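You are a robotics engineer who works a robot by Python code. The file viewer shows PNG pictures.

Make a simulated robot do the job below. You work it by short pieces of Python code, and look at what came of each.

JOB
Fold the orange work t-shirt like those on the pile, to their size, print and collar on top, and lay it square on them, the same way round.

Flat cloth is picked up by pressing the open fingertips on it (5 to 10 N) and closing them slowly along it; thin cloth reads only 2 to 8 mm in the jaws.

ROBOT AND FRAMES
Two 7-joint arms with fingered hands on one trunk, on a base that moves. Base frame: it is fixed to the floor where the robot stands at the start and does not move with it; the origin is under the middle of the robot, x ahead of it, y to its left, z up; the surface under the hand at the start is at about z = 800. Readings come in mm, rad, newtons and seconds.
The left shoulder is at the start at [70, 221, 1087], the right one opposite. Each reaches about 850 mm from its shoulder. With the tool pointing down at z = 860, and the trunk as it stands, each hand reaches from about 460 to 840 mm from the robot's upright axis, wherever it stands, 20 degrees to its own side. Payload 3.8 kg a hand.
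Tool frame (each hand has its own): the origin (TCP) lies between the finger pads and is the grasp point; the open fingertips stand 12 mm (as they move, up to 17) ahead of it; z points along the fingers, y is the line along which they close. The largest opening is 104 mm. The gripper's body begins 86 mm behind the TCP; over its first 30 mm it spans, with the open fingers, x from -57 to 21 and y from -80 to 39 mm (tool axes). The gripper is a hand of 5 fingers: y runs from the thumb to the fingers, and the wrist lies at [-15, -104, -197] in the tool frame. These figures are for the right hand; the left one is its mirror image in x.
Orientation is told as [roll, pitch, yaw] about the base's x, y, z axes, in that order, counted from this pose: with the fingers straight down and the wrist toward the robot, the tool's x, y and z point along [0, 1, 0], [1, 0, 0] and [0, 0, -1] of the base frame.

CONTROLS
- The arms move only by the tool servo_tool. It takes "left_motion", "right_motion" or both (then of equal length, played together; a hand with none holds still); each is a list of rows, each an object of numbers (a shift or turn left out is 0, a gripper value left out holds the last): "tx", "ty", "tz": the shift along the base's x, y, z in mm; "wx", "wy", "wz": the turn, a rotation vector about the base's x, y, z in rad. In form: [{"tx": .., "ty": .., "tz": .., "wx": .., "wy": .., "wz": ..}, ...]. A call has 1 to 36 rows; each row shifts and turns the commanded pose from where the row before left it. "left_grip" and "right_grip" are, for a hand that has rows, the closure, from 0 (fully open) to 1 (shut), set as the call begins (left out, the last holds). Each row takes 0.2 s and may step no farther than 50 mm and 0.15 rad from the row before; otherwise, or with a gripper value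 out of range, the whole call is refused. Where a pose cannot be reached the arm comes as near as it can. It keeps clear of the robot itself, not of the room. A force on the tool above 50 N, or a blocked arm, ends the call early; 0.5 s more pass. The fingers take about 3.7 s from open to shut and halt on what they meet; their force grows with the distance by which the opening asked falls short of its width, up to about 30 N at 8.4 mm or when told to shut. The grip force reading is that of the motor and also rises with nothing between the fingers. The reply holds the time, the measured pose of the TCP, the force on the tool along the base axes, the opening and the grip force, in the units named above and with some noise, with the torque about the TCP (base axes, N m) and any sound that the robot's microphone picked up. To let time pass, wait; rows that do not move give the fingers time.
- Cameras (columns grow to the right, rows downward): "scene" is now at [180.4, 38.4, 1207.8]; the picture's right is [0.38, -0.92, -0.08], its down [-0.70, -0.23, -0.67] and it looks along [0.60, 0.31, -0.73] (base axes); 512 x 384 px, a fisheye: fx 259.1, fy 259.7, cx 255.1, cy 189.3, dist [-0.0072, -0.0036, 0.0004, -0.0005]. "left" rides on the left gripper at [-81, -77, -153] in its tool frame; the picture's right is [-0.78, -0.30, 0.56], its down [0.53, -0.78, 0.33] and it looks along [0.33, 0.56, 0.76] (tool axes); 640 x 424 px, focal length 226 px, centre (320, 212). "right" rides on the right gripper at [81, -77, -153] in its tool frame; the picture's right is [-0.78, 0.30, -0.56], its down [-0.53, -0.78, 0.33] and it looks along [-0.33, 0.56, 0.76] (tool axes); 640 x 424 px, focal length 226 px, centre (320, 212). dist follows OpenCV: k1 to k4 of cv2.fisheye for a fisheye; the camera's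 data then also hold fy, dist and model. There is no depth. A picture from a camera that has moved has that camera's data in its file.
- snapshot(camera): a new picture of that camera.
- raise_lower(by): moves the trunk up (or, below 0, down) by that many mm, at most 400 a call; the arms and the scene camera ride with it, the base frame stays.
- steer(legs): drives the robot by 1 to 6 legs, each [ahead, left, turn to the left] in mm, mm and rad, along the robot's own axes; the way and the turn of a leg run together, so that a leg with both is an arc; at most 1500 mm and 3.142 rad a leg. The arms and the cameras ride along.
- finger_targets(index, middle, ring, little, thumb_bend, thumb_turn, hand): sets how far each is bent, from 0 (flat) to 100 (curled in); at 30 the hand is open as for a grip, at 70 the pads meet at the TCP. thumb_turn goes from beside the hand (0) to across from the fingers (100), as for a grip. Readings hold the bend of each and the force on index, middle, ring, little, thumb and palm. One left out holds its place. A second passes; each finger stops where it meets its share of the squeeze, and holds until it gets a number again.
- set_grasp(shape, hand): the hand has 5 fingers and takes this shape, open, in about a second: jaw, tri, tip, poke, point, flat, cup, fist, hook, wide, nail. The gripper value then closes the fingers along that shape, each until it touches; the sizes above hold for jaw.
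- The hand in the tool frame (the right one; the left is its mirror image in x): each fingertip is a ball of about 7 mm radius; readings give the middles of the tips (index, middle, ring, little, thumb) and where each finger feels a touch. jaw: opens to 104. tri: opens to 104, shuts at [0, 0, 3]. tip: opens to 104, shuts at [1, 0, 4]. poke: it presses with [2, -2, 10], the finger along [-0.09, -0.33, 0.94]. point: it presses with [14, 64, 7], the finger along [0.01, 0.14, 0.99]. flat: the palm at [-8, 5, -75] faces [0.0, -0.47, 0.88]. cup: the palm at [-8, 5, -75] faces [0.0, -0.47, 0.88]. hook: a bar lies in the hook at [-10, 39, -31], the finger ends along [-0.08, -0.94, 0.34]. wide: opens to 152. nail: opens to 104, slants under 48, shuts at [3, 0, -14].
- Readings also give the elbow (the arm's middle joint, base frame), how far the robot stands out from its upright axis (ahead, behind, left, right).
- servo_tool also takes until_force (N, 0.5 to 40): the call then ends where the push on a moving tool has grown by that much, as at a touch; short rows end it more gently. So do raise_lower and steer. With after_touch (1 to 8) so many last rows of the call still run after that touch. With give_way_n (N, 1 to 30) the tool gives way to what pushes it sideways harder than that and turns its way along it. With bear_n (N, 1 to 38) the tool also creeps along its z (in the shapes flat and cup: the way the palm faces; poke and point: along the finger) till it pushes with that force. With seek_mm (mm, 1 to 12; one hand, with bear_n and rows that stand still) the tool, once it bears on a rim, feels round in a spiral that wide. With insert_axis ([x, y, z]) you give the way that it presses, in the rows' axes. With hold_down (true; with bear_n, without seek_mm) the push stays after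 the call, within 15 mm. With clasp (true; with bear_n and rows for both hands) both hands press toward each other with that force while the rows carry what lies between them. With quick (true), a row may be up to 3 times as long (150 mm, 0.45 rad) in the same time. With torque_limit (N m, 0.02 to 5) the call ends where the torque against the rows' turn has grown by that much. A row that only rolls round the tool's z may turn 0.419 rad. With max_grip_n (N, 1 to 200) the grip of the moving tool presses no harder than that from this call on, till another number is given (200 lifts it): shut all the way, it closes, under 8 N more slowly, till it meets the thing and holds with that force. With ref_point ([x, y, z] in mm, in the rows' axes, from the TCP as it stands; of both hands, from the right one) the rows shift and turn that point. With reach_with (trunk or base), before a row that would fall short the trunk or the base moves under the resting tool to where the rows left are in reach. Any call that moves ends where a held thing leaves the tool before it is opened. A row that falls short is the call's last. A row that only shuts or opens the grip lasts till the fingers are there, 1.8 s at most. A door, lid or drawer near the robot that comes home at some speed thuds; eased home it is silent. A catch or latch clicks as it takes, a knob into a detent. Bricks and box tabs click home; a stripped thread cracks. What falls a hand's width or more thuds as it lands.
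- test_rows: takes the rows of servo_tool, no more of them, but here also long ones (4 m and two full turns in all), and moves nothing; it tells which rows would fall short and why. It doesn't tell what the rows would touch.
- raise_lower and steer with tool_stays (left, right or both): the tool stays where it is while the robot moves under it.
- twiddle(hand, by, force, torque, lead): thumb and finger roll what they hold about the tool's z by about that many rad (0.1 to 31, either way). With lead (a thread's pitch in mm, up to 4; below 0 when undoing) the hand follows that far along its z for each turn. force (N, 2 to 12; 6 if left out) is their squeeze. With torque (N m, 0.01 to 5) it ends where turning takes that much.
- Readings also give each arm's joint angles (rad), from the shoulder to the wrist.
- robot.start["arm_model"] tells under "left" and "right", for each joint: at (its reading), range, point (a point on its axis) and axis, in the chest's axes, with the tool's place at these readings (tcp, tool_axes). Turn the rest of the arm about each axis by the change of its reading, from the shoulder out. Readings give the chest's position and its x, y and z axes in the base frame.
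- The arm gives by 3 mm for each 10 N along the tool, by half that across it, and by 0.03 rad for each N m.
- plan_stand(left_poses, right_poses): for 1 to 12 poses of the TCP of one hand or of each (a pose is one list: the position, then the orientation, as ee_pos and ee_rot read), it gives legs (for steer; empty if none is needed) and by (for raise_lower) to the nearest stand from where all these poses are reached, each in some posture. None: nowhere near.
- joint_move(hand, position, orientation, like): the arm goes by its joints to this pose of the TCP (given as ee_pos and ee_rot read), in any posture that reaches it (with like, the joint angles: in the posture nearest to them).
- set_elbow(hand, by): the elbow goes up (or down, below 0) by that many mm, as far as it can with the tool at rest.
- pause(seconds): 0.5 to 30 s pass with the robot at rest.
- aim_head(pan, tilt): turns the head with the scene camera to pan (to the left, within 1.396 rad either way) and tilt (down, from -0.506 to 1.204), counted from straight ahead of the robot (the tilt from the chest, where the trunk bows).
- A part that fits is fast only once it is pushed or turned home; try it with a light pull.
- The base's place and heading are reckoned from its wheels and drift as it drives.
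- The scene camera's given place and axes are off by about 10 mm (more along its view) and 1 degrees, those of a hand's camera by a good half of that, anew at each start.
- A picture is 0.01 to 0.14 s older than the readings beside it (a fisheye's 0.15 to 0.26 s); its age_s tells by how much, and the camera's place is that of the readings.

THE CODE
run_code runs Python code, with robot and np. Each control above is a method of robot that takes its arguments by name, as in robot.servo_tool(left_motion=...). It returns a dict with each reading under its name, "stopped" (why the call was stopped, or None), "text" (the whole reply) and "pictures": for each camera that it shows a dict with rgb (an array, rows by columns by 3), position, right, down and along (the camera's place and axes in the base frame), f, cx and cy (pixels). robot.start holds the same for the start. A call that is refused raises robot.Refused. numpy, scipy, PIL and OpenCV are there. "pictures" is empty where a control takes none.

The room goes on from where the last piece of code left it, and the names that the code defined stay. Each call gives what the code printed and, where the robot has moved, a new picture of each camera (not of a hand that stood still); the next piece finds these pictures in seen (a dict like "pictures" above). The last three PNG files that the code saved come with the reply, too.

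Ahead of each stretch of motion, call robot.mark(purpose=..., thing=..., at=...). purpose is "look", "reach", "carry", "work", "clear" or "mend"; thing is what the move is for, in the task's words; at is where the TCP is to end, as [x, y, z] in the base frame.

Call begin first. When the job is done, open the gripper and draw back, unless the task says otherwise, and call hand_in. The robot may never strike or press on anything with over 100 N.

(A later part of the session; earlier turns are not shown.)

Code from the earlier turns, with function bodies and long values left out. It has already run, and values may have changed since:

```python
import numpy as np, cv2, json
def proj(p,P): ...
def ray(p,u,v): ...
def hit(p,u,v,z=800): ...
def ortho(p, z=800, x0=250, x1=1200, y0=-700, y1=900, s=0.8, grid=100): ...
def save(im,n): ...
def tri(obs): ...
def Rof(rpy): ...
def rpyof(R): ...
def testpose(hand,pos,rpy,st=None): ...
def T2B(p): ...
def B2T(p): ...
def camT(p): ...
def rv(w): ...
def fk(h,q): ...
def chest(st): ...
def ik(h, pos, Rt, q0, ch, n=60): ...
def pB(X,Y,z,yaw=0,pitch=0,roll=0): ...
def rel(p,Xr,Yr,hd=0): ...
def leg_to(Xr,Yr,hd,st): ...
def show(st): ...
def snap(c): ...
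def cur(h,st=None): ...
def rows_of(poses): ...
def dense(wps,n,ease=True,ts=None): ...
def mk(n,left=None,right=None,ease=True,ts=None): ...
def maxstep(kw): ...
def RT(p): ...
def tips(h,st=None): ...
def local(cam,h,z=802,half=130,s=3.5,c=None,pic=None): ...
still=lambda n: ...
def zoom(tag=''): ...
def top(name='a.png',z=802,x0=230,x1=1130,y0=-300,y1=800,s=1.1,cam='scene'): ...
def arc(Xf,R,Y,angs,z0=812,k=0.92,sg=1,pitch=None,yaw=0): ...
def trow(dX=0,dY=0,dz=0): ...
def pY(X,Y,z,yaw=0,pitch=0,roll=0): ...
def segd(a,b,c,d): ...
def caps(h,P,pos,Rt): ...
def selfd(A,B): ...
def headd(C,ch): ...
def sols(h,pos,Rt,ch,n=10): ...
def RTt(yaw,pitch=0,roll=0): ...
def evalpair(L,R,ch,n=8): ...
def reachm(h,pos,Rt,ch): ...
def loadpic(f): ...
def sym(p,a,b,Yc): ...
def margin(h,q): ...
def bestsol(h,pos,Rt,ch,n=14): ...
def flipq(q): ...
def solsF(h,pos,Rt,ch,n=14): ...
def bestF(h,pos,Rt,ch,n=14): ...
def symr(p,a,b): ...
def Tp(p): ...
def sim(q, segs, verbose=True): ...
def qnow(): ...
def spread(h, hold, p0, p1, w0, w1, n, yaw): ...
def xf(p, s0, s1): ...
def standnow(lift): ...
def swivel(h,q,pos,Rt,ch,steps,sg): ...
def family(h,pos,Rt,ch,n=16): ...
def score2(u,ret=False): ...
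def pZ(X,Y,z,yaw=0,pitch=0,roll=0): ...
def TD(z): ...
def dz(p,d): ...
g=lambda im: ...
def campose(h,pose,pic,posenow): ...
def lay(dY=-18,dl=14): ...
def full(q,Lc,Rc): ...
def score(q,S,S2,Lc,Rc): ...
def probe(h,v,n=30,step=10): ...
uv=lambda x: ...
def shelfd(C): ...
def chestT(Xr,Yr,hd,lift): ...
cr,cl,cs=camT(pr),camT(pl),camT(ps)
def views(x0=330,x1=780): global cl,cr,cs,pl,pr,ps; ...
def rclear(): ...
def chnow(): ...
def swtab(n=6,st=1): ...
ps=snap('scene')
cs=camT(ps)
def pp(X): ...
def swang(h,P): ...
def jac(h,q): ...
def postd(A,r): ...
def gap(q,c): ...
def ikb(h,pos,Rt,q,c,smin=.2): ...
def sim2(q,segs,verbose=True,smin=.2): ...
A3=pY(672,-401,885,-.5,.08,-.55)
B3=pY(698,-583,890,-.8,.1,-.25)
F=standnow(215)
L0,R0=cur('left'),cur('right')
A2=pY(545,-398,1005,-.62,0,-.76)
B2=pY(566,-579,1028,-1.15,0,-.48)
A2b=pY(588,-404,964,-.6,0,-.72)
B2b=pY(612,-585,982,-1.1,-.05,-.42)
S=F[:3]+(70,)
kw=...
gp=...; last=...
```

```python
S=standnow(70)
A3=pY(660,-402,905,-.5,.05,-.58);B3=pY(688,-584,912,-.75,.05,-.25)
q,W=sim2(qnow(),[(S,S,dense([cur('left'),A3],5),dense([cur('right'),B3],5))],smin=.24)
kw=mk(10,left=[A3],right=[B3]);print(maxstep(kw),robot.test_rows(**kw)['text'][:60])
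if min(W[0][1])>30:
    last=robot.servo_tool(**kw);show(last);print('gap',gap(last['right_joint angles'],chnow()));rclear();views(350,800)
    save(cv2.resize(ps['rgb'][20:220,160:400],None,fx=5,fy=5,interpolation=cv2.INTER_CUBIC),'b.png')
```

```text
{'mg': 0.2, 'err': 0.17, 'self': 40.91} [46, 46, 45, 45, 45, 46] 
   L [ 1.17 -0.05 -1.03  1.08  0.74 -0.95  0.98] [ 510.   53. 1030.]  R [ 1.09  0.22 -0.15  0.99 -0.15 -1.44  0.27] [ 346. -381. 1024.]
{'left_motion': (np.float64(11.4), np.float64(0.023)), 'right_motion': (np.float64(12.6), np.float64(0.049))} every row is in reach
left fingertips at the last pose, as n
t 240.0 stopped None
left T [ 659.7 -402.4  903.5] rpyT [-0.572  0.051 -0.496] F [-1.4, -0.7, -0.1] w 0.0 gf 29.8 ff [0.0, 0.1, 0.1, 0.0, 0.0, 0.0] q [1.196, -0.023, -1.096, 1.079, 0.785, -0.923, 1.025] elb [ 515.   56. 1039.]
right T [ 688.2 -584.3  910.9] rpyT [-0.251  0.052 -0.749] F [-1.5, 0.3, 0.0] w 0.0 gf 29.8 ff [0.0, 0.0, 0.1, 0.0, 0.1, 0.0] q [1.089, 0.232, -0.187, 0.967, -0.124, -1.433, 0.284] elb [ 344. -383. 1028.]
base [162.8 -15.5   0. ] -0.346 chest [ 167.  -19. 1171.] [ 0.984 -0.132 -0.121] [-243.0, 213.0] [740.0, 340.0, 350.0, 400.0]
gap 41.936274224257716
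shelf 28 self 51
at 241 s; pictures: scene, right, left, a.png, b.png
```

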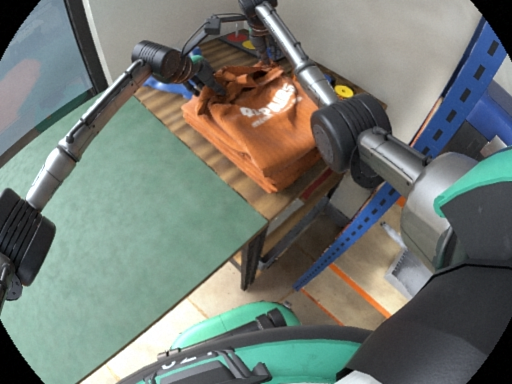

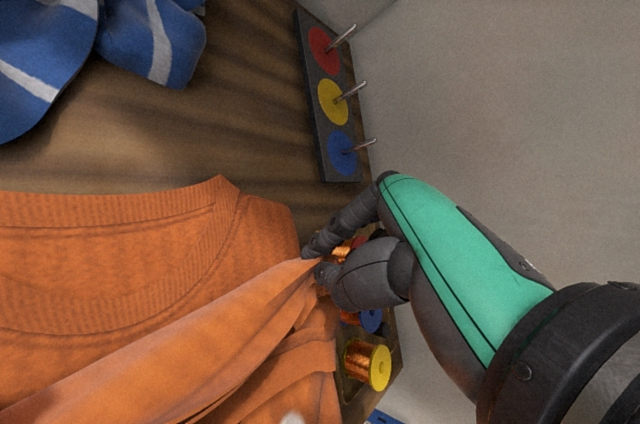

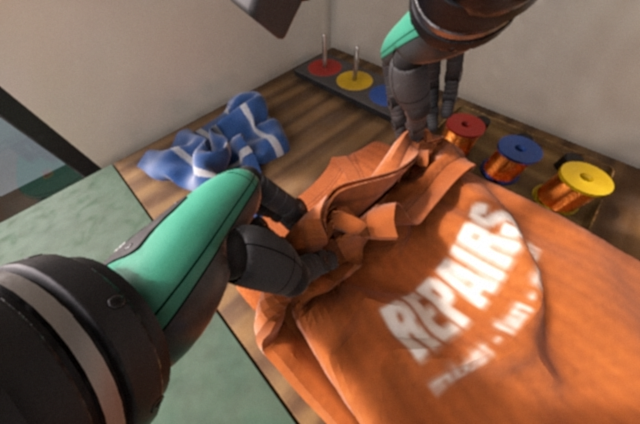

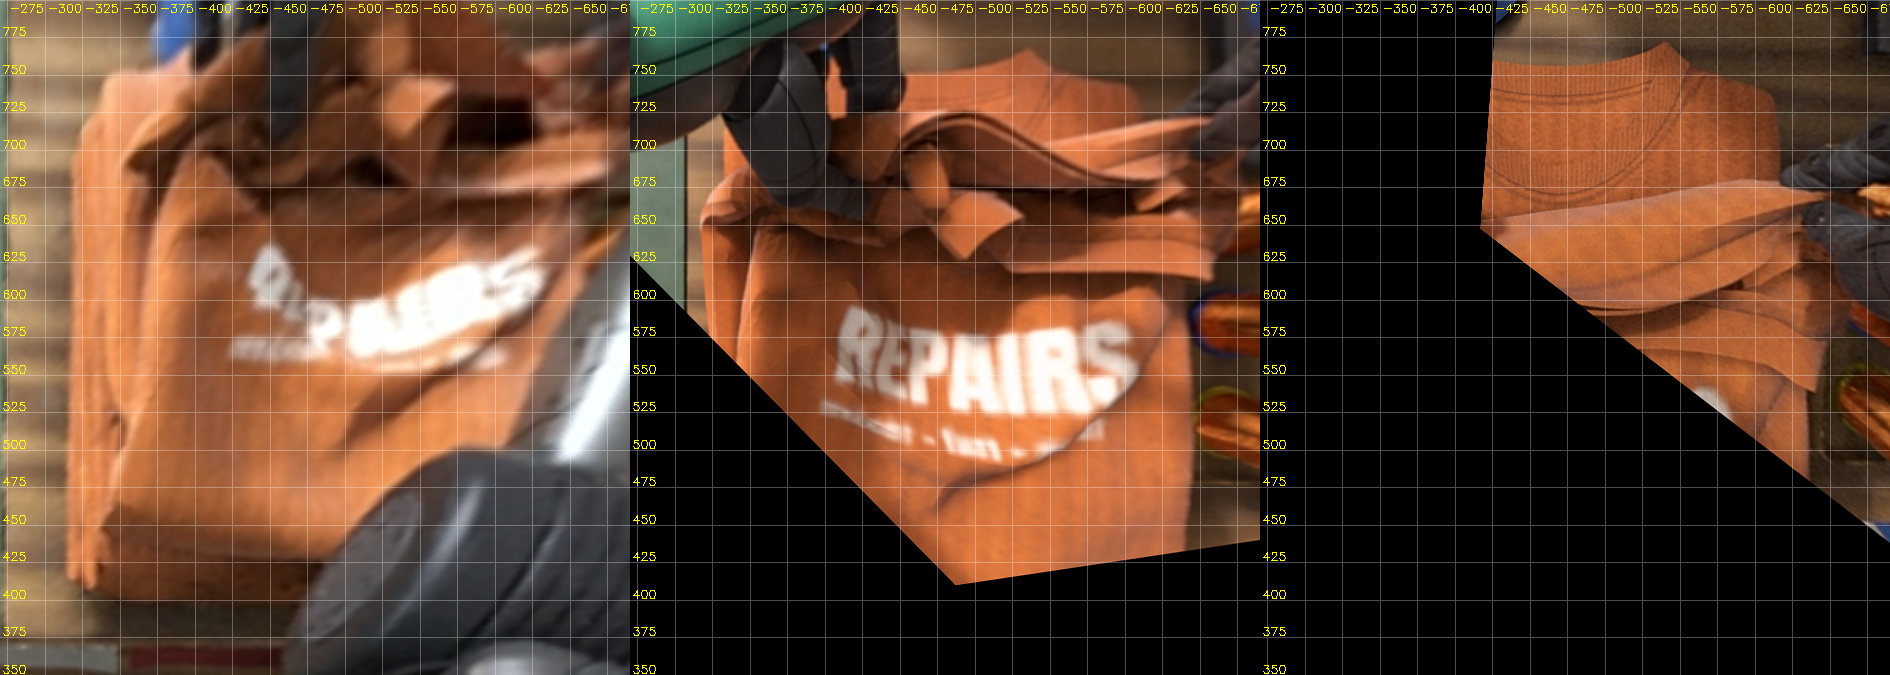

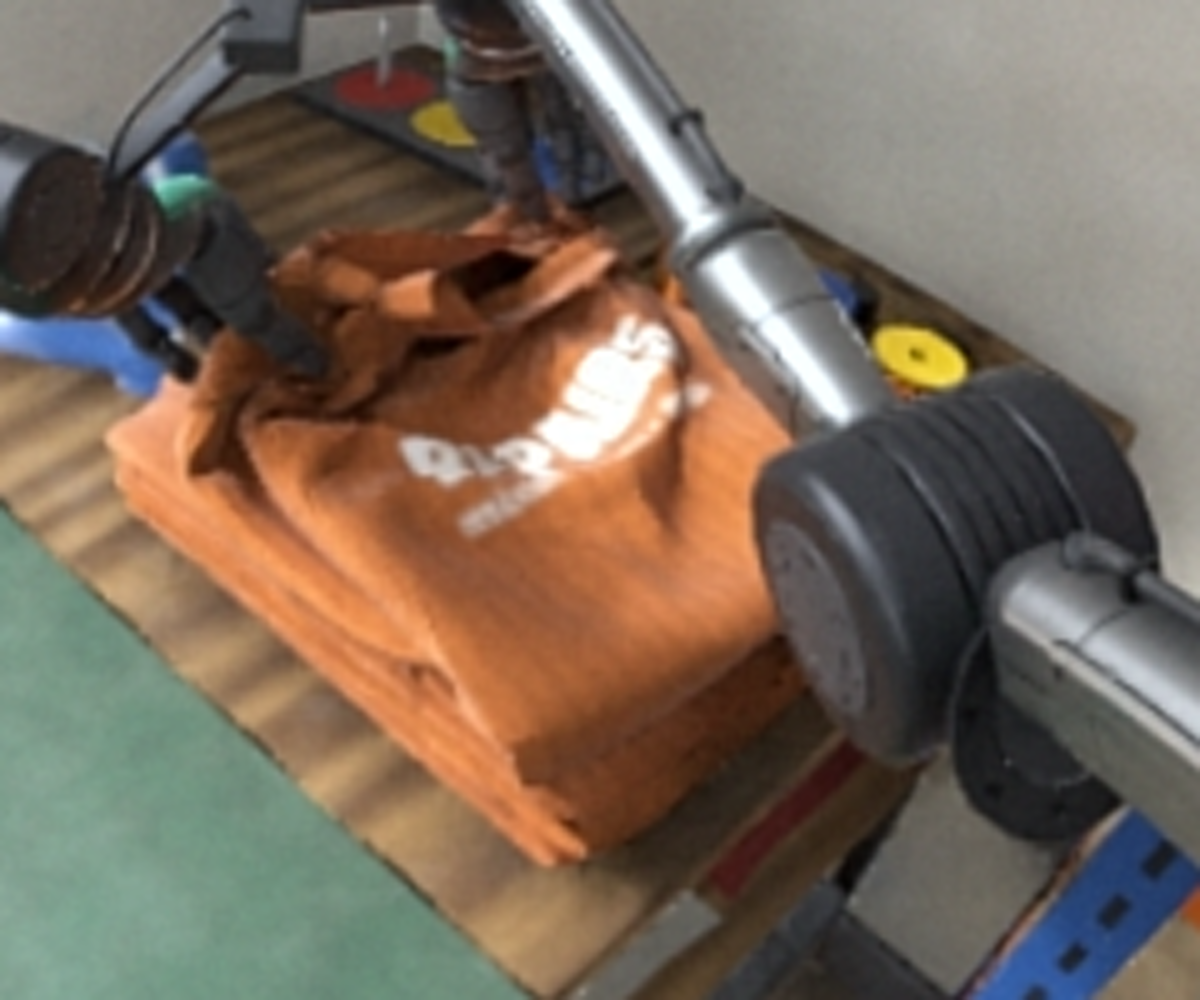

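```python
def thumbpose(h,X,Y,z,w,yaw,pit,rol):
    e=pY(0,0,0,yaw,pit,rol);return [float(v) for v in np.r_[T2B([X,Y,z])-RT(e)@np.array([0,-(w/2+7.5),2.8]),e[3:]]]
def tipsat(h,p,w):
    sx=1 if h=='right' else -1;k=w/104
    t=np.array([[6,7,4],[-11,7,4],[-27,8,0],[-42,10,-12],[0,-8,3]])*(1-k)+np.array([[6,59,3],[-11,59,4],[-28,60,0],[-43,57,-19],[0,-60,2]])*k
    t[:,0]*=sx;pos,Rt=Tp(p);return pos+t@Rt.T
print(tips('left').round(),tips('right').round())
Ld=thumbpose('left',654,-397,868,0,-.45,-.25,-.25);Rd=thumbpose('right',688,-580,872,0,-.6,-.2,-.15)
Lo=thumbpose('left',654,-397,864,45,-.4,-.35,-.25);Ro=thumbpose('right',688,-580,870,45,-.55,-.35,-.15)
Le=thumbpose('left',738,-347,858,45,-.35,-.35,-.25);Re=thumbpose('right',750,-592,862,45,-.5,-.35,-.15)
q,W=sim2(qnow(),[(S,S,dense([cur('left'),Ld],3),dense([cur('right'),Rd],3)),(S,S,dense([Ld,Lo],3),dense([Rd,Ro],3)),(S,S,dense([Lo,Le],3),dense([Ro,Re],3))],smin=.26)
print(tipsat('left',Ld,0).round(),tipsat('left',Lo,45).round(),tipsat('right',Re,45).round(),sep='\n')
print('red spool top',tri([(cl,467,120),(cs,160+660/5,20+290/5)])[0],'yellow',tri([(cl,585,176),(cs,160+920/5,20+355/5)]),tri([(cl,585,176),(cr,380,367)]),'blue',tri([(cl,520,147),(cr,372,315)]))
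print([hit(cl,467,120,z).round() for z in (850,860)])
save(ortho(cl,z=862,x0=500,x1=800,y0=-660,y1=-290,s=3.3,grid=25),'a.png')
```

```text
[[ 664. -414.  902.]
 [ 665. -403.  895.]
 [ 673. -383.  890.]
 [ 680. -365.  890.]
 [ 647. -403.  904.]] [[ 692. -581.  906.]
 [ 689. -596.  905.]
 [ 670. -605.  918.]
 [ 664. -615.  933.]
 [ 678. -587.  912.]]
{'mg': 0.35, 'err': 0.09, 'self': 15.7} [43, 30, 17, 10] 
   L [ 1.2  -0.05 -1.32  1.18  0.26 -1.01  1.32] [ 508.   48. 1031.]  R [ 0.8   0.3  -0.12  1.28 -0.03 -1.14  0.26] [ 287. -383.  962.]
{'mg': 0.31, 'err': 0.04, 'self': 14.92} [10, 9, 6, 4] 
   L [ 1.2  -0.09 -1.34  1.12  0.11 -0.98  1.42] [ 503.   39. 1031.]  R [ 0.76  0.31 -0.12  1.29 -0.04 -0.95  0.27] [ 277. -384.  956.]
{'mg': 0.31, 'err': 0.09, 'self': 14.92} [4, 9, 22, 36] 
   L [ 1.23  0.03 -1.3   1.04  0.19 -0.85  1.34] [ 522.   68. 1038.]  R [ 1.02  0.24 -0.18  0.83 -0.03 -0.74  0.22] [ 334. -382. 1008.]
[[ 664. -409.  872.]
 [ 672. -394.  868.]
 [ 680. -380.  868.]
 [ 688. -364.  876.]
 [ 654. -397.  868.]]
[[ 703. -424.  885.]
 [ 711. -410.  881.]
 [ 718. -395.  881.]
 [ 722. -376.  891.]
 [ 654. -397.  864.]]
[[ 802. -614.  881.]
 [ 794. -628.  883.]
 [ 785. -642.  889.]
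 [ 774. -650.  905.]
 [ 750. -592.  862.]]
red spool top [ 652.7 -687.3  853.4] yellow (array([ 499.1, -743.8,  841.7]), [array([ 2.3, -2.3]), array([-0.5,  1. ])]) (array([ 509.5, -704.5,  863.1]), [array([ 0.5, -0.4]), array([-0.4, -0. ])]) blue (array([ 583.9, -695.4,  870.4]), [array([ 1.2, -1.1]), array([-1.3, -0. ])])
[array([ 663., -733.,  850.]), array([ 661., -717.,  860.])]
at 241 s; pictures: a.png
```

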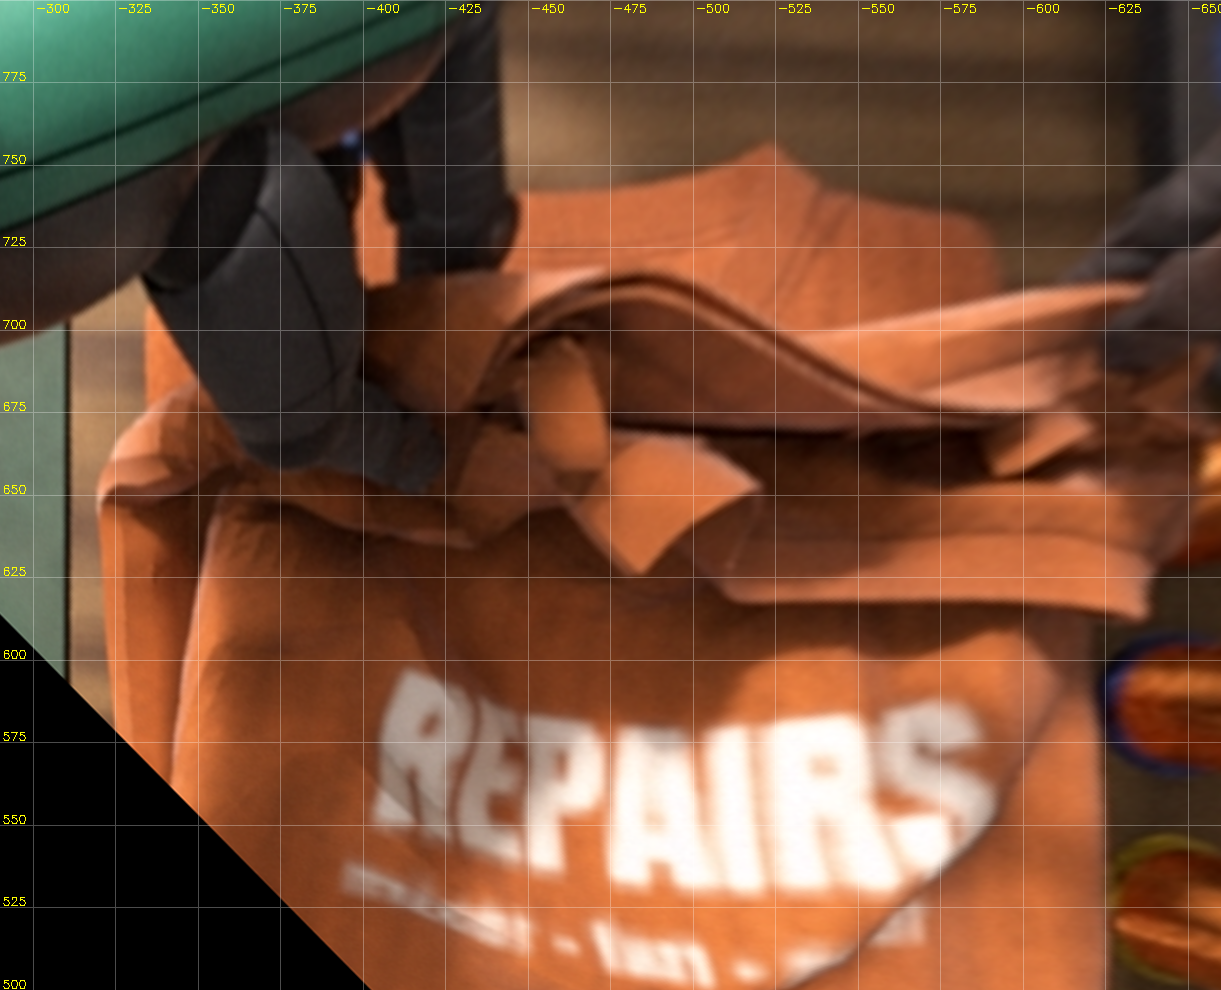

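```python
import itertools,time
t0=time.time();out=[]
L0,R0=cur('left'),cur('right')
for St in [S,(162,-15,-.2,70),(162,-15,-.1,70),(162,5,-.25,70),(162,-30,-.1,70),(162,-15,-.2,40)]:
  for (yr,pr_,rr),(yl,pl_,rl) in [(((-.55,-.3,-.15)),(-.55,-.4,-.4)),((-.9,-.3,-.2),(-.6,-.4,-.45)),((-.8,-.2,-.3),(-.7,-.4,-.45))]:
    Ld=thumbpose('left',654,-397,868,0,yl,pl_+.1,rl);Rd=thumbpose('right',688,-580,872,0,yr,pr_+.1,rr)
    Lo=thumbpose('left',654,-397,864,45,yl,pl_,rl);Ro=thumbpose('right',688,-580,870,45,yr,pr_,rr)
    Le=thumbpose('left',738,-347,858,45,yl,pl_,rl);Re=thumbpose('right',750,-592,862,45,yr,pr_,rr)
    q,W=sim2(qnow(),[(S,St,dense([L0,L0],2),dense([R0,R0],2)),(St,St,dense([L0,Ld,Lo],2),dense([R0,Rd,Ro],2)),(St,St,dense([Lo,Le],2),dense([Ro,Re],2))],False,smin=.26)
    print(np.round(St,2),yr,yl,[(round(float(w['mg']),2),round(w['err']),round(w['self']),G) for w,G in W],q['left'][3].round(2),q['right'][3].round(2))
print(time.time()-t0)
```

```text
[162.83 -15.54  -0.35  70.  ] -0.55 -0.55 [(0.37, 0, 50, [43, 43, 43]), (0.37, 0, 33, [43, 8, 9]), (0.43, 0, 33, [9, 23, 47])] 1.06 0.75
[162.83 -15.54  -0.35  70.  ] -0.9 -0.6 [(0.37, 0, 50, [43, 43, 43]), (0.37, 0, 28, [43, 30, 27]), (0.33, 0, 28, [27, 51, 77])] 1.02 0.36
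[162.83 -15.54  -0.35  70.  ] -0.8 -0.7 [(0.37, 0, 50, [43, 43, 43]), (0.37, 0, 22, [43, 37, 37]), (0.26, 16, 22, [37, 60, 79])] 0.95 0.3
[162.  -15.   -0.2  70. ] -0.55 -0.55 [(0.13, 0, 50, [43, 41, 40]), (0.13, 0, 33, [40, -2, 0]), (0.21, 0, 33, [0, 17, 41])] 0.78 1.02
[162.  -15.   -0.2  70. ] -0.9 -0.6 [(0.13, 0, 50, [43, 41, 40]), (0.13, 0, 28, [40, 24, 22]), (0.22, 0, 28, [22, 46, 67])] 0.72 0.83
[162.  -15.   -0.2  70. ] -0.8 -0.7 [(0.13, 0, 50, [43, 41, 40]), (0.13, 0, 22, [40, 31, 31]), (0.22, 0, 22, [31, 53, 75])] 0.6 0.66
[ 1.62e+02 -1.50e+01 -1.00e-01  7.00e+01] -0.55 -0.55 [(0.17, 96, 50, [43, 40, 40]), (0.03, 96, 33, [40, -7, -5]), (0.03, 0, 33, [-5, 13, 39])] 0.49 1.16
[ 1.62e+02 -1.50e+01 -1.00e-01  7.00e+01] -0.9 -0.6 [(0.17, 96, 50, [43, 40, 40]), (0.06, 96, 28, [40, 21, 20]), (0.03, 35, 28, [20, 44, 65])] 0.43 1.01
[ 1.62e+02 -1.50e+01 -1.00e-01  7.00e+01] -0.8 -0.7 [(0.17, 96, 50, [43, 40, 40]), (0.04, 96, 22, [40, 28, 27]), (0.04, 12, 22, [27, 51, 73])] 0.37 0.88
[162.     5.    -0.25  70.  ] -0.55 -0.55 [(0.12, 0, 48, [43, 48, 53]), (0.12, 0, 33, [53, 13, 17]), (0.2, 0, 33, [17, 34, 56])] 0.74 0.85
[162.     5.    -0.25  70.  ] -0.9 -0.6 [(0.12, 0, 48, [43, 48, 53]), (0.12, 0, 28, [53, 39, 37]), (0.21, 0, 28, [37, 60, 85])] 0.69 0.6
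[162.     5.    -0.25  70.  ] -0.8 -0.7 [(0.12, 0, 48, [43, 48, 53]), (0.12, 0, 22, [53, 44, 44]), (0.16, 1, 22, [44, 70, 102])] 0.56 0.19
[ 1.62e+02 -3.00e+01 -1.00e-01  7.00e+01] -0.55 -0.55 [(0.03, 0, 50, [43, 35, 31]), (0.03, 0, 33, [31, -10, -8]), (0.13, 0, 33, [-8, 5, 29])] 0.65 1.2
[ 1.62e+02 -3.00e+01 -1.00e-01  7.00e+01] -0.9 -0.6 [(0.03, 0, 50, [43, 35, 31]), (0.03, 0, 28, [31, 13, 11]), (0.14, 0, 28, [11, 34, 55])] 0.56 1.05
[ 1.62e+02 -3.00e+01 -1.00e-01  7.00e+01] -0.8 -0.7 [(0.03, 0, 50, [43, 35, 31]), (0.03, 0, 22, [31, 21, 19]), (0.03, 0, 22, [19, 41, 61])] 0.33 0.94
[162.  -15.   -0.2  40. ] -0.55 -0.55 [(0.16, 0, 50, [43, 41, 43]), (0.16, 0, 33, [43, 2, 4]), (0.25, 0, 33, [4, 20, 42])] 0.94 1.14
[162.  -15.   -0.2  40. ] -0.9 -0.6 [(0.16, 0, 50, [43, 41, 43]), (0.16, 0, 28, [43, 27, 24]), (0.26, 0, 28, [24, 45, 64])] 0.9 0.98
[162.  -15.   -0.2  40. ] -0.8 -0.7 [(0.16, 0, 50, [43, 41, 43]), (0.16, 0, 22, [43, 34, 32]), (0.26, 0, 22, [32, 52, 71])] 0.81 0.84
0.8767857551574707
at 241 s; pictures: none, as the robot has not moved
```

```python
Ld=thumbpose('left',651,-397,870,0,-.6,-.28,-.42);Rd=thumbpose('right',690,-580,878,0,-.9,-.15,-.22)
q,W=sim2(qnow(),[(S,S,dense([cur('left'),Ld],4),dense([cur('right'),Rd],4))],smin=.26)
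print(tipsat('left',Ld,0).round(),tipsat('right',Rd,0).round())
kw=mk(7,left=[Ld],right=[Rd]);print(maxstep(kw),robot.test_rows(**kw)['text'][:60])
last=robot.servo_tool(**kw);show(last)
last=robot.servo_tool(left_motion=still(4),right_motion=still(4),bear_n=3);show(last)
print('gap',gap(last['right_joint angles'],chnow()));rclear();print(tips('left').round(),tips('right').round())
views(400,820)
```

```text
{'mg': 0.37, 'err': 0.07, 'self': 27.75} [43, 41, 39, 37, 36] 
   L [ 1.11  0.06 -1.22  1.25  0.39 -0.74  1.12] [ 511.   82. 1010.]  R [ 0.95  0.23 -0.22  1.08 -0.29 -1.32  0.57] [ 326. -372.  991.]
[[ 659. -410.  875.]
 [ 669. -398.  869.]
 [ 680. -385.  866.]
 [ 691. -370.  871.]
 [ 651. -397.  870.]] [[ 704. -588.  878.]
 [ 690. -598.  881.]
 [ 679. -607.  889.]
 [ 669. -614.  904.]
 [ 690. -580.  878.]]
{'left_motion': (np.float64(5.1), np.float64(0.065)), 'right_motion': (np.float64(5.2), np.float64(0.044))} every row is in reach
left fingertips at the last pose, as n
t 246.2 stopped None
left T [ 655.9 -399.8  878.7] rpyT [-0.427 -0.283 -0.608] F [-0.2, -2.3, 4.5] w 0.0 gf 29.7 ff [0.0, 0.0, 0.0, 0.0, 0.0, 0.0] q [1.093, 0.061, -1.203, 1.251, 0.403, -0.733, 1.089] elb [ 510.   82. 1010.]
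right T [ 695.1 -584.3  884.6] rpyT [-0.225 -0.155 -0.897] F [-1.0, 1.1, 4.0] w 0.0 gf 29.7 ff [0.0, 0.0, 0.1, 0.0, 0.0, 0.0] q [0.949, 0.22, -0.229, 1.073, -0.3, -1.318, 0.569] elb [ 326. -372.  994.]
base [162.8 -15.5   0. ] -0.346 chest [ 166.  -18. 1171.] [ 0.984 -0.132 -0.12 ] [-243.0, 213.0] [740.0, 340.0, 350.0, 400.0]
t 247.6 stopped None
left T [ 656.  -400.1  879. ] rpyT [-0.427 -0.283 -0.608] F [-0.4, -1.7, 3.8] w 0.0 gf 29.6 ff [0.0, 0.0, 0.0, 0.1, 0.0, 0.0] q [1.094, 0.061, -1.203, 1.251, 0.405, -0.735, 1.087] elb [ 510.   82. 1010.]
right T [ 694.7 -584.3  885.1] rpyT [-0.225 -0.155 -0.896] F [-0.7, 1.5, 3.0] w 0.0 gf 30.3 ff [0.1, 0.0, 0.0, 0.0, 0.1, 0.2] q [0.948, 0.22, -0.227, 1.08, -0.3, -1.321, 0.569] elb [ 326. -372.  993.]
base [162.8 -15.5   0. ] -0.346 chest [ 166.  -18. 1171.] [ 0.984 -0.132 -0.12 ] [-243.0, 213.0] [740.0, 340.0, 350.0, 400.0]
gap 36.013840185220076
shelf 20 self 28
[[ 659. -414.  879.]
 [ 664. -401.  873.]
 [ 675. -383.  871.]
 [ 683. -365.  873.]
 [ 645. -401.  876.]] [[ 698. -579.  881.]
 [ 697. -597.  881.]
 [ 673. -601.  891.]
 [ 663. -608.  906.]
 [ 684. -590.  889.]]
at 248 s; pictures: scene, right, left, a.png
```

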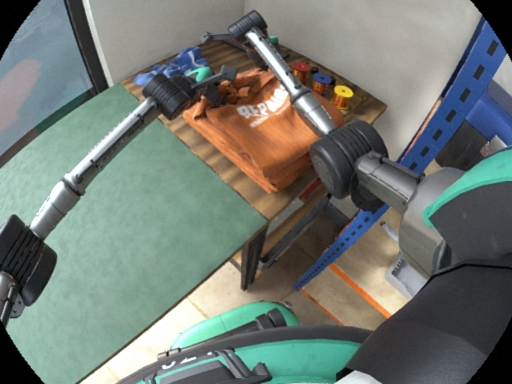

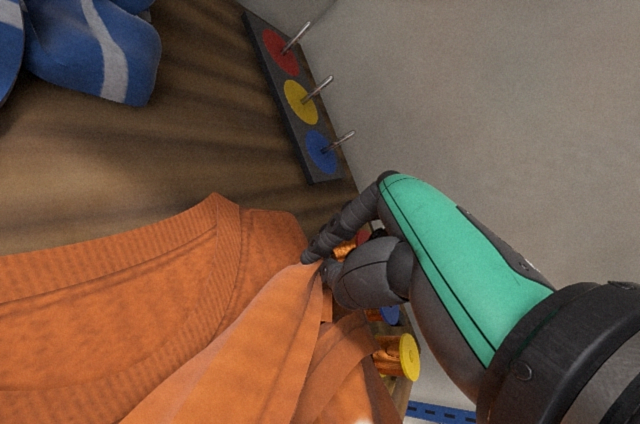

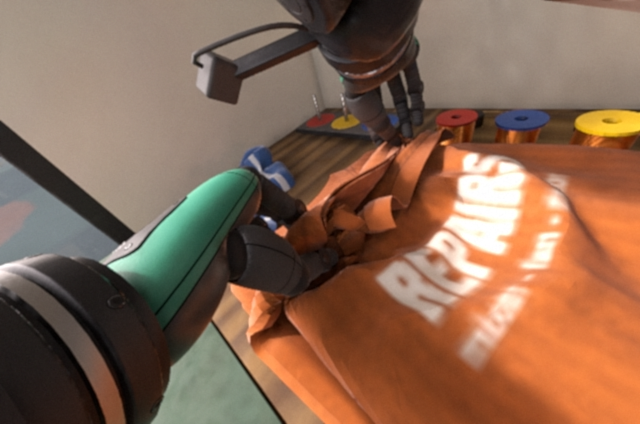

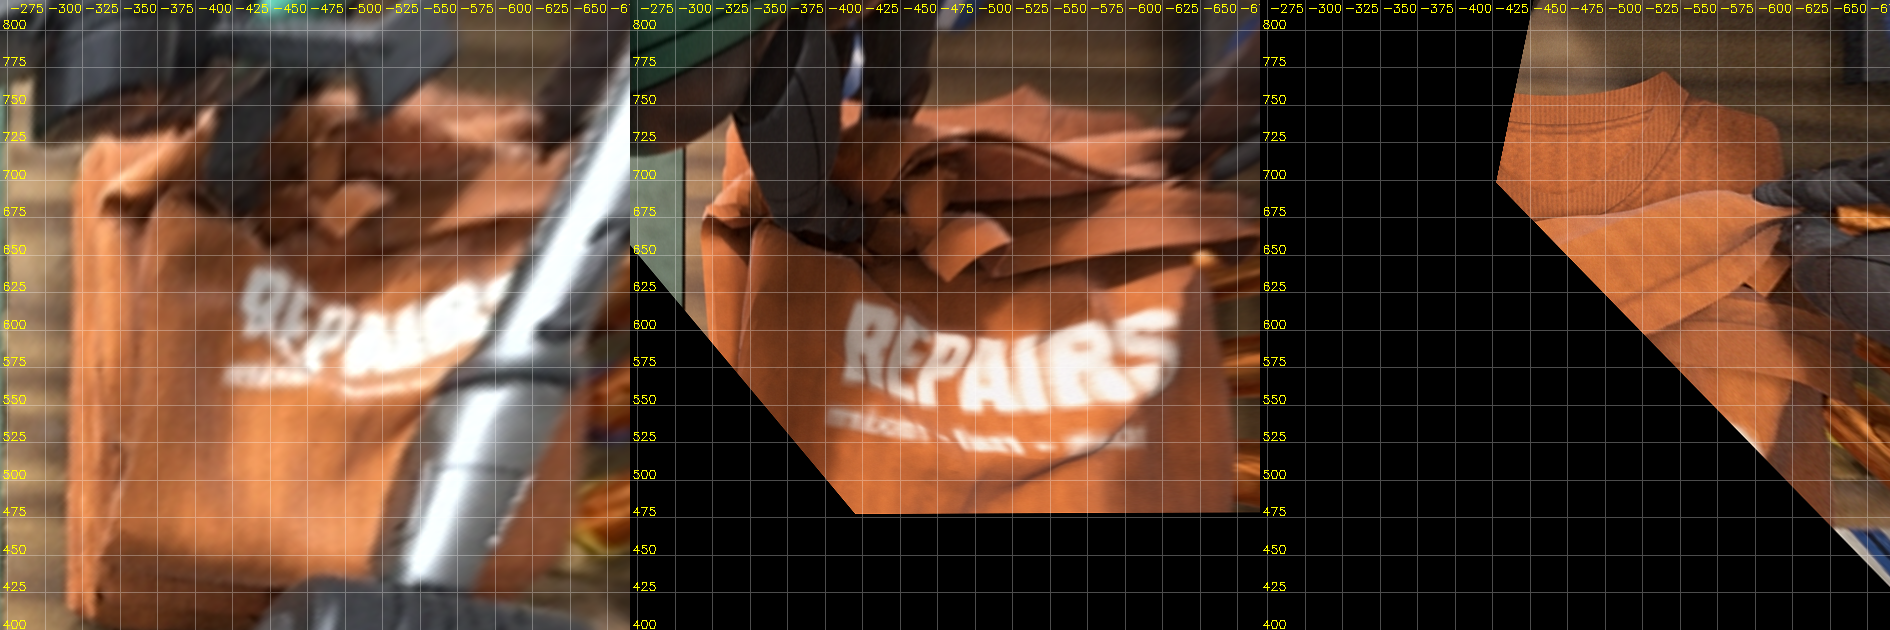

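```python
robot.mark(purpose='work',thing='turned-back left shoulder of the t-shirt (stroke it flat)',at=[float(v) for v in T2B([760,-365,872])])
def glide(h,a,b,n):
    # a,b: (X,Y,z,w,yaw,pitch,roll) of the thumb; starts from the present pose
    a,b=np.array(a,float),np.array(b,float);P=[cur(h)]+[thumbpose(h,*(a+(b-a)*i/n)) for i in range(1,n+1)];return rows_of(P)
a=(650,-397,874,0,-.608,-.283,-.427);b=(649,-398,872,40,-.6,-.42,-.42)
print(np.round(np.array(thumbpose('left',*a))-cur('left'),2))
rows=glide('left',a,b,7)
last=robot.servo_tool(left_motion=rows,left_grip=0.615);show(last);print(tips('left').round())
pl=snap('left');save(g(cv2.resize(pl['rgb'][100:380,200:520],None,fx=3.6,fy=3.6,interpolation=cv2.INTER_CUBIC)),'b.png')
views(400,820)
```

```text
[-0.11  0.37 -0.46  0.    0.   -0.  ]
t 249.5 stopped None
left T [ 668.3 -410.   888. ] rpyT [-0.421 -0.417 -0.594] F [-2.1, -1.0, 9.2] w 42.9 gf 0.1 ff [0.1, 0.0, 0.0, 0.1, 0.1, 0.0] q [1.054, 0.04, -1.182, 1.232, 0.197, -0.653, 1.164] elb [ 501.   79. 1001.]
right T [ 694.2 -583.9  885.6] rpyT [-0.225 -0.155 -0.896] F [-0.4, 1.0, 2.5] w 0.0 gf 30.1 ff [0.0, 0.0, 0.1, 0.0, 0.1, 0.0] q [0.948, 0.22, -0.227, 1.079, -0.3, -1.319, 0.569] elb [ 326. -372.  993.]
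base [162.7 -15.5   0. ] -0.346 chest [ 165.  -18. 1171.] [ 0.984 -0.132 -0.119] [-243.0, 213.0] [740.0, 340.0, 350.0, 400.0]
[[ 686. -430.  897.]
 [ 696. -419.  892.]
 [ 707. -406.  889.]
 [ 718. -391.  895.]
 [ 644. -396.  872.]]
at 251 s; pictures: scene, left, b.png, a.png
```

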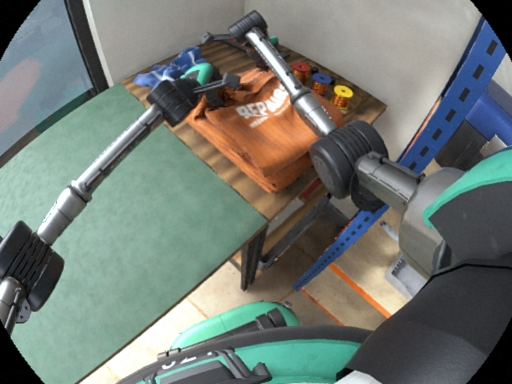

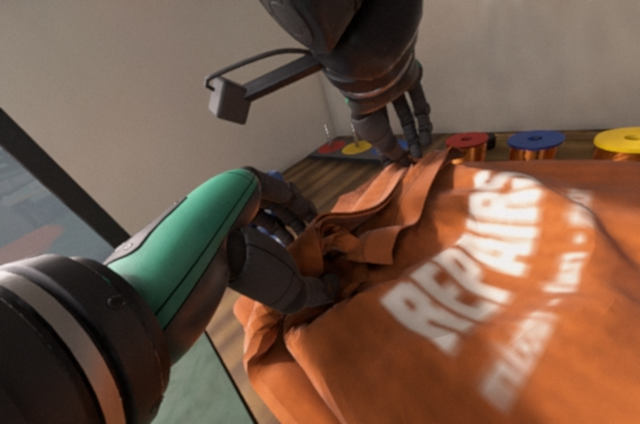

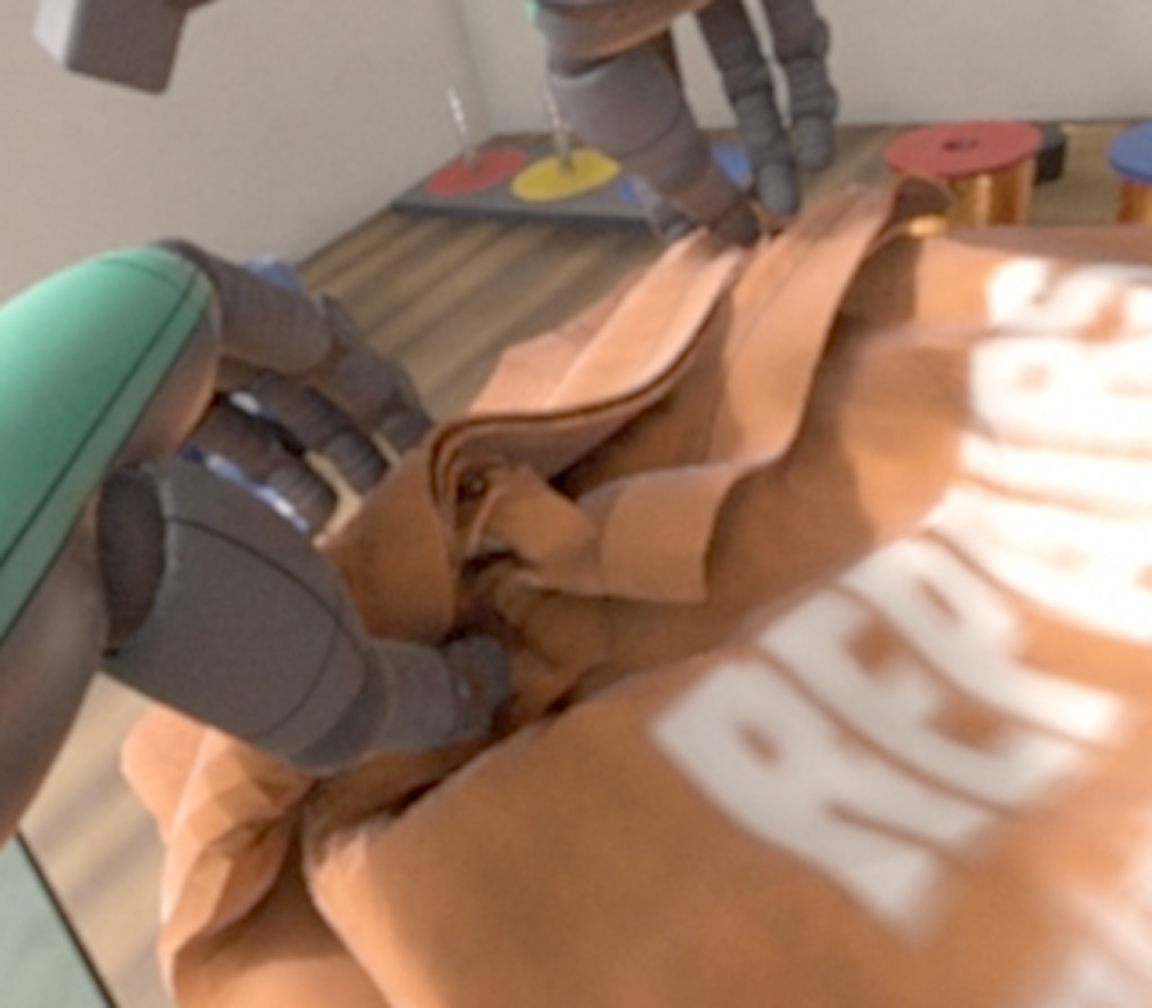

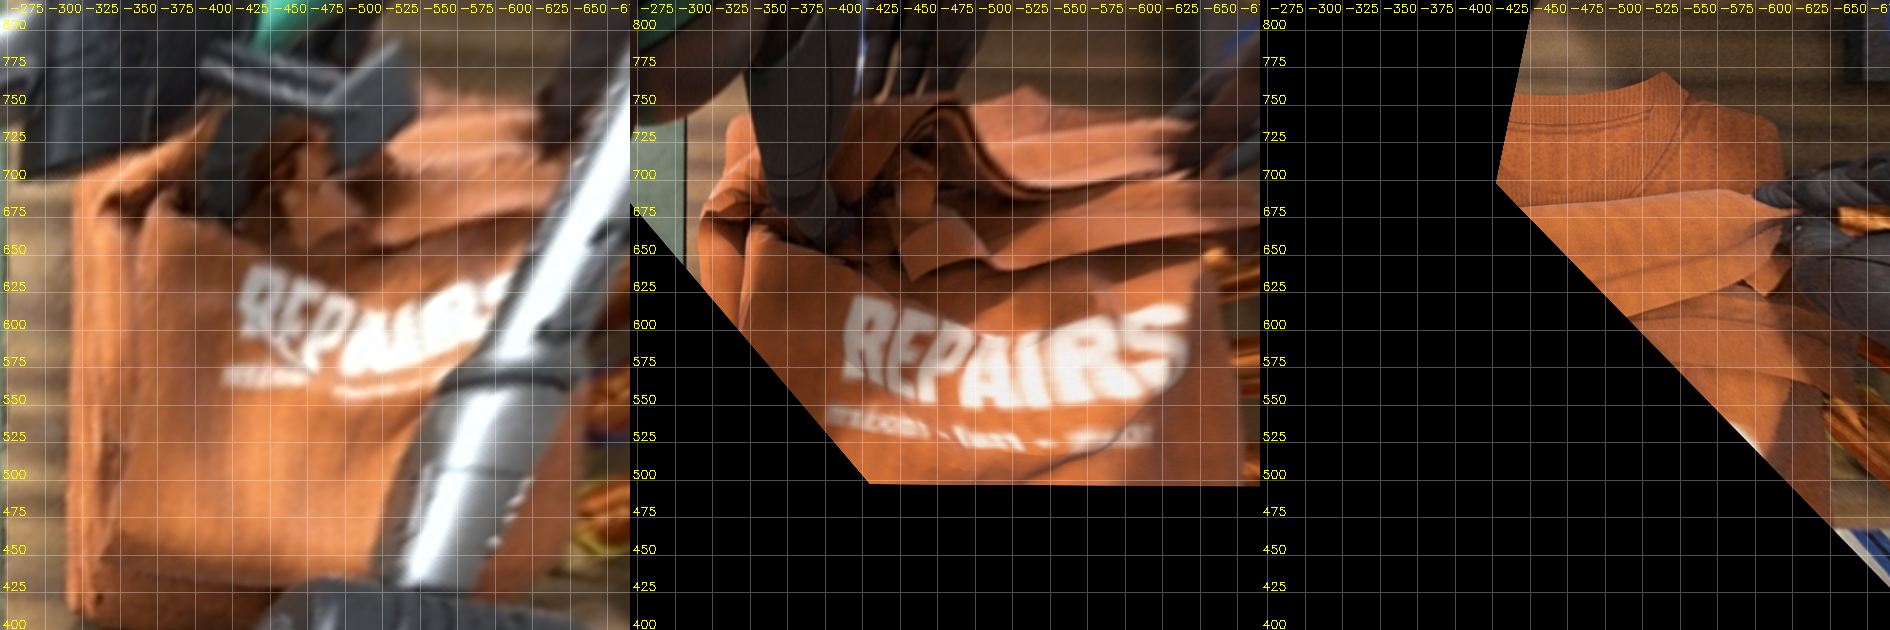

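```python
rows=[trow(1,1,2)]+[trow(5.2,3.8,-.3) for _ in range(8)]
last=robot.servo_tool(left_motion=rows,bear_n=3);show(last);print(tips('left').round())
pl=snap('left');save(g(cv2.resize(pl['rgb'][100:400,160:520],None,fx=3.3,fy=3.3,interpolation=cv2.INTER_CUBIC)),'b.png')
views(400,820)
```

```text
t 253.8 stopped None
left T [ 710.3 -382.1  882. ] rpyT [-0.424 -0.419 -0.594] F [-2.6, -2.0, 5.7] w 39.9 gf 0.0 ff [0.0, 0.0, 0.0, 0.0, 0.1, 0.0] q [1.084, 0.117, -1.178, 1.194, 0.318, -0.56, 1.079] elb [ 513.   98. 1008.]
right T [ 694.7 -584.4  885.3] rpyT [-0.225 -0.156 -0.898] F [-0.6, 1.6, 2.7] w 0.0 gf 30.1 ff [0.0, 0.1, 0.1, 0.0, 0.1, 0.1] q [0.951, 0.22, -0.227, 1.073, -0.3, -1.318, 0.569] elb [ 326. -372.  994.]
base [162.8 -15.5   0. ] -0.346 chest [ 166.  -18. 1171.] [ 0.984 -0.132 -0.12 ] [-243.0, 213.0] [740.0, 340.0, 350.0, 400.0]
[[ 728. -402.  891.]
 [ 738. -391.  886.]
 [ 749. -378.  883.]
 [ 760. -363.  889.]
 [ 689. -371.  870.]]
at 255 s; pictures: scene, left, b.png, a.png
```

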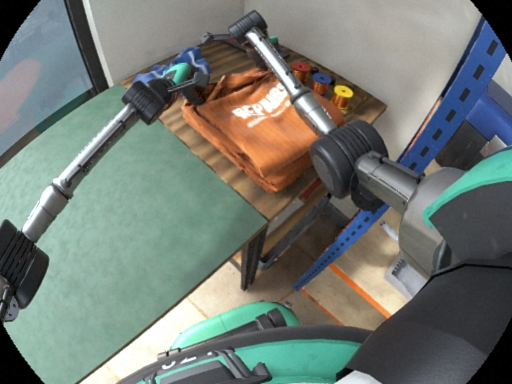

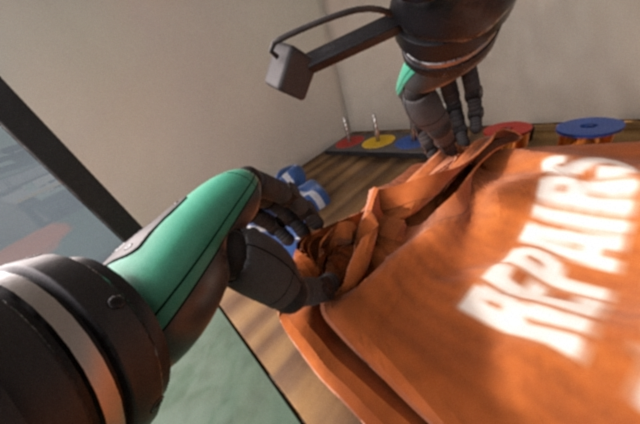

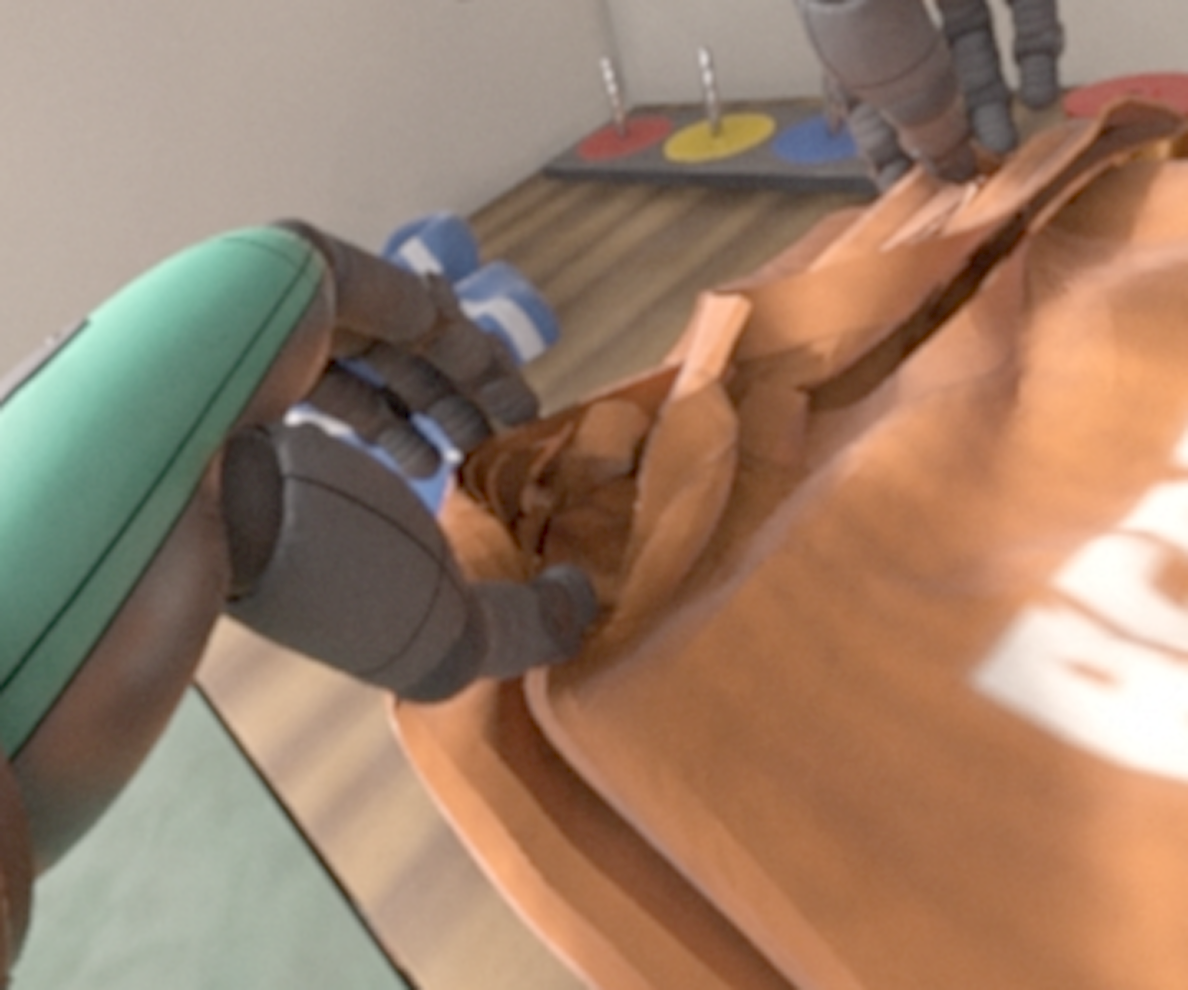

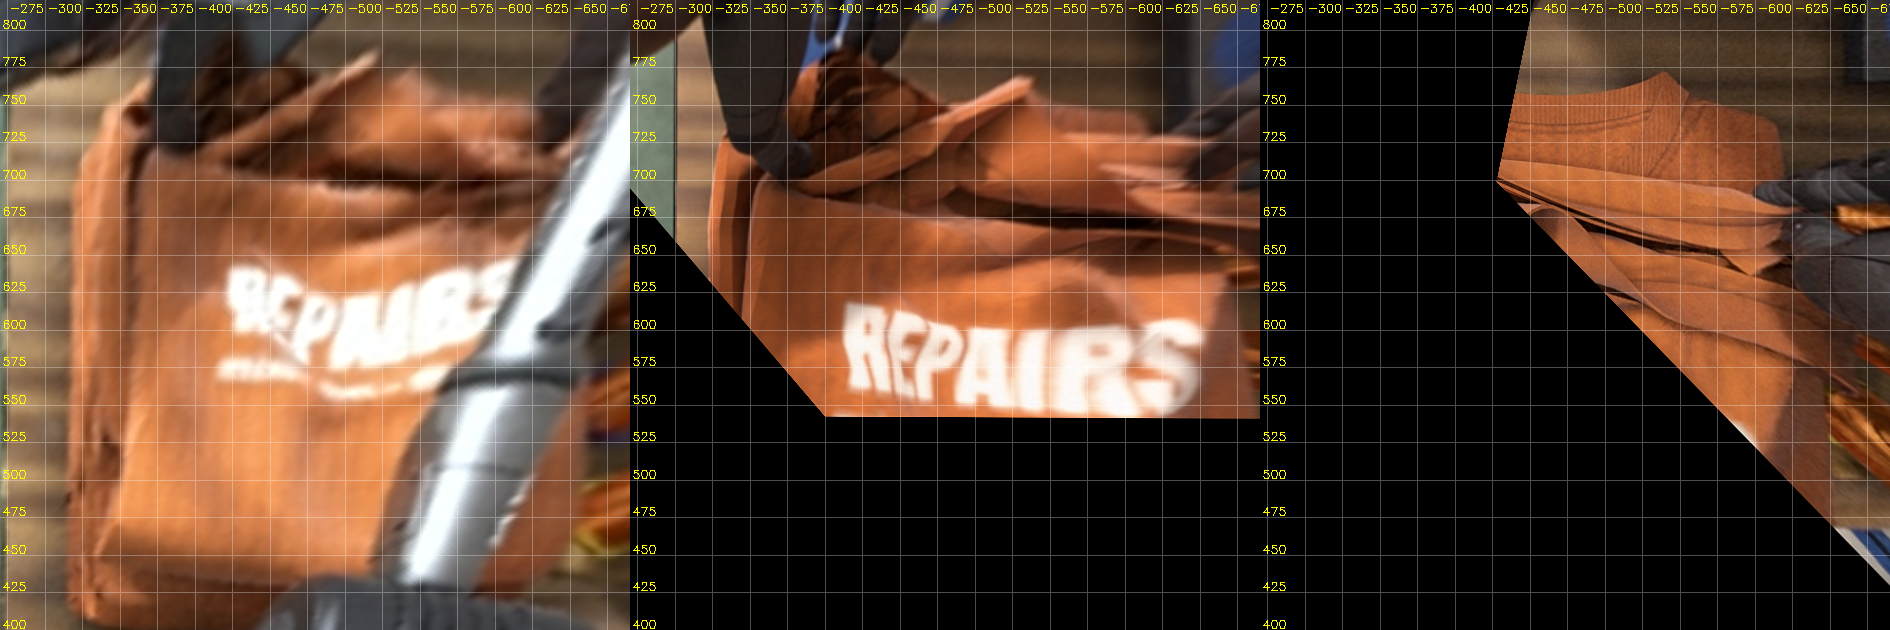

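```python
rows=[trow(5.6,2.0,-.4) for _ in range(8)]
last=robot.servo_tool(left_motion=rows,bear_n=3);show(last);print(tips('left').round())
pl=snap('left');save(g(cv2.resize(pl['rgb'][100:400,160:520],None,fx=3.3,fy=3.3,interpolation=cv2.INTER_CUBIC)),'b.png')
views(400,820)
```

```text
t 258.1 stopped stopped in row 7 (left hand): the held thing left the tool; the commanded pose is now the measured one
left T [ 741.3 -372.2  877.7] rpyT [-0.419 -0.419 -0.594] F [0.5, -0.6, 3.5] w 39.6 gf 0.0 ff [0.0, 0.0, 0.0, 0.0, 0.0, 0.0] q [1.126, 0.122, -1.19, 1.096, 0.422, -0.487, 1.0] elb [ 521.   97. 1018.]
right T [ 695.6 -584.3  885.9] rpyT [-0.225 -0.152 -0.896] F [-0.7, 1.0, 1.8] w 0.0 gf 29.7 ff [0.0, 0.1, 0.0, 0.1, 0.0, 0.0] q [0.953, 0.22, -0.227, 1.075, -0.3, -1.323, 0.565] elb [ 326. -372.  995.]
base [162.8 -15.5   0. ] -0.346 chest [ 166.  -18. 1171.] [ 0.984 -0.132 -0.12 ] [-243.0, 214.0] [740.0, 340.0, 350.0, 400.0]
[[ 759. -392.  887.]
 [ 769. -381.  882.]
 [ 780. -369.  879.]
 [ 790. -353.  884.]
 [ 721. -361.  864.]]
at 259 s; pictures: scene, left, b.png, a.png
```

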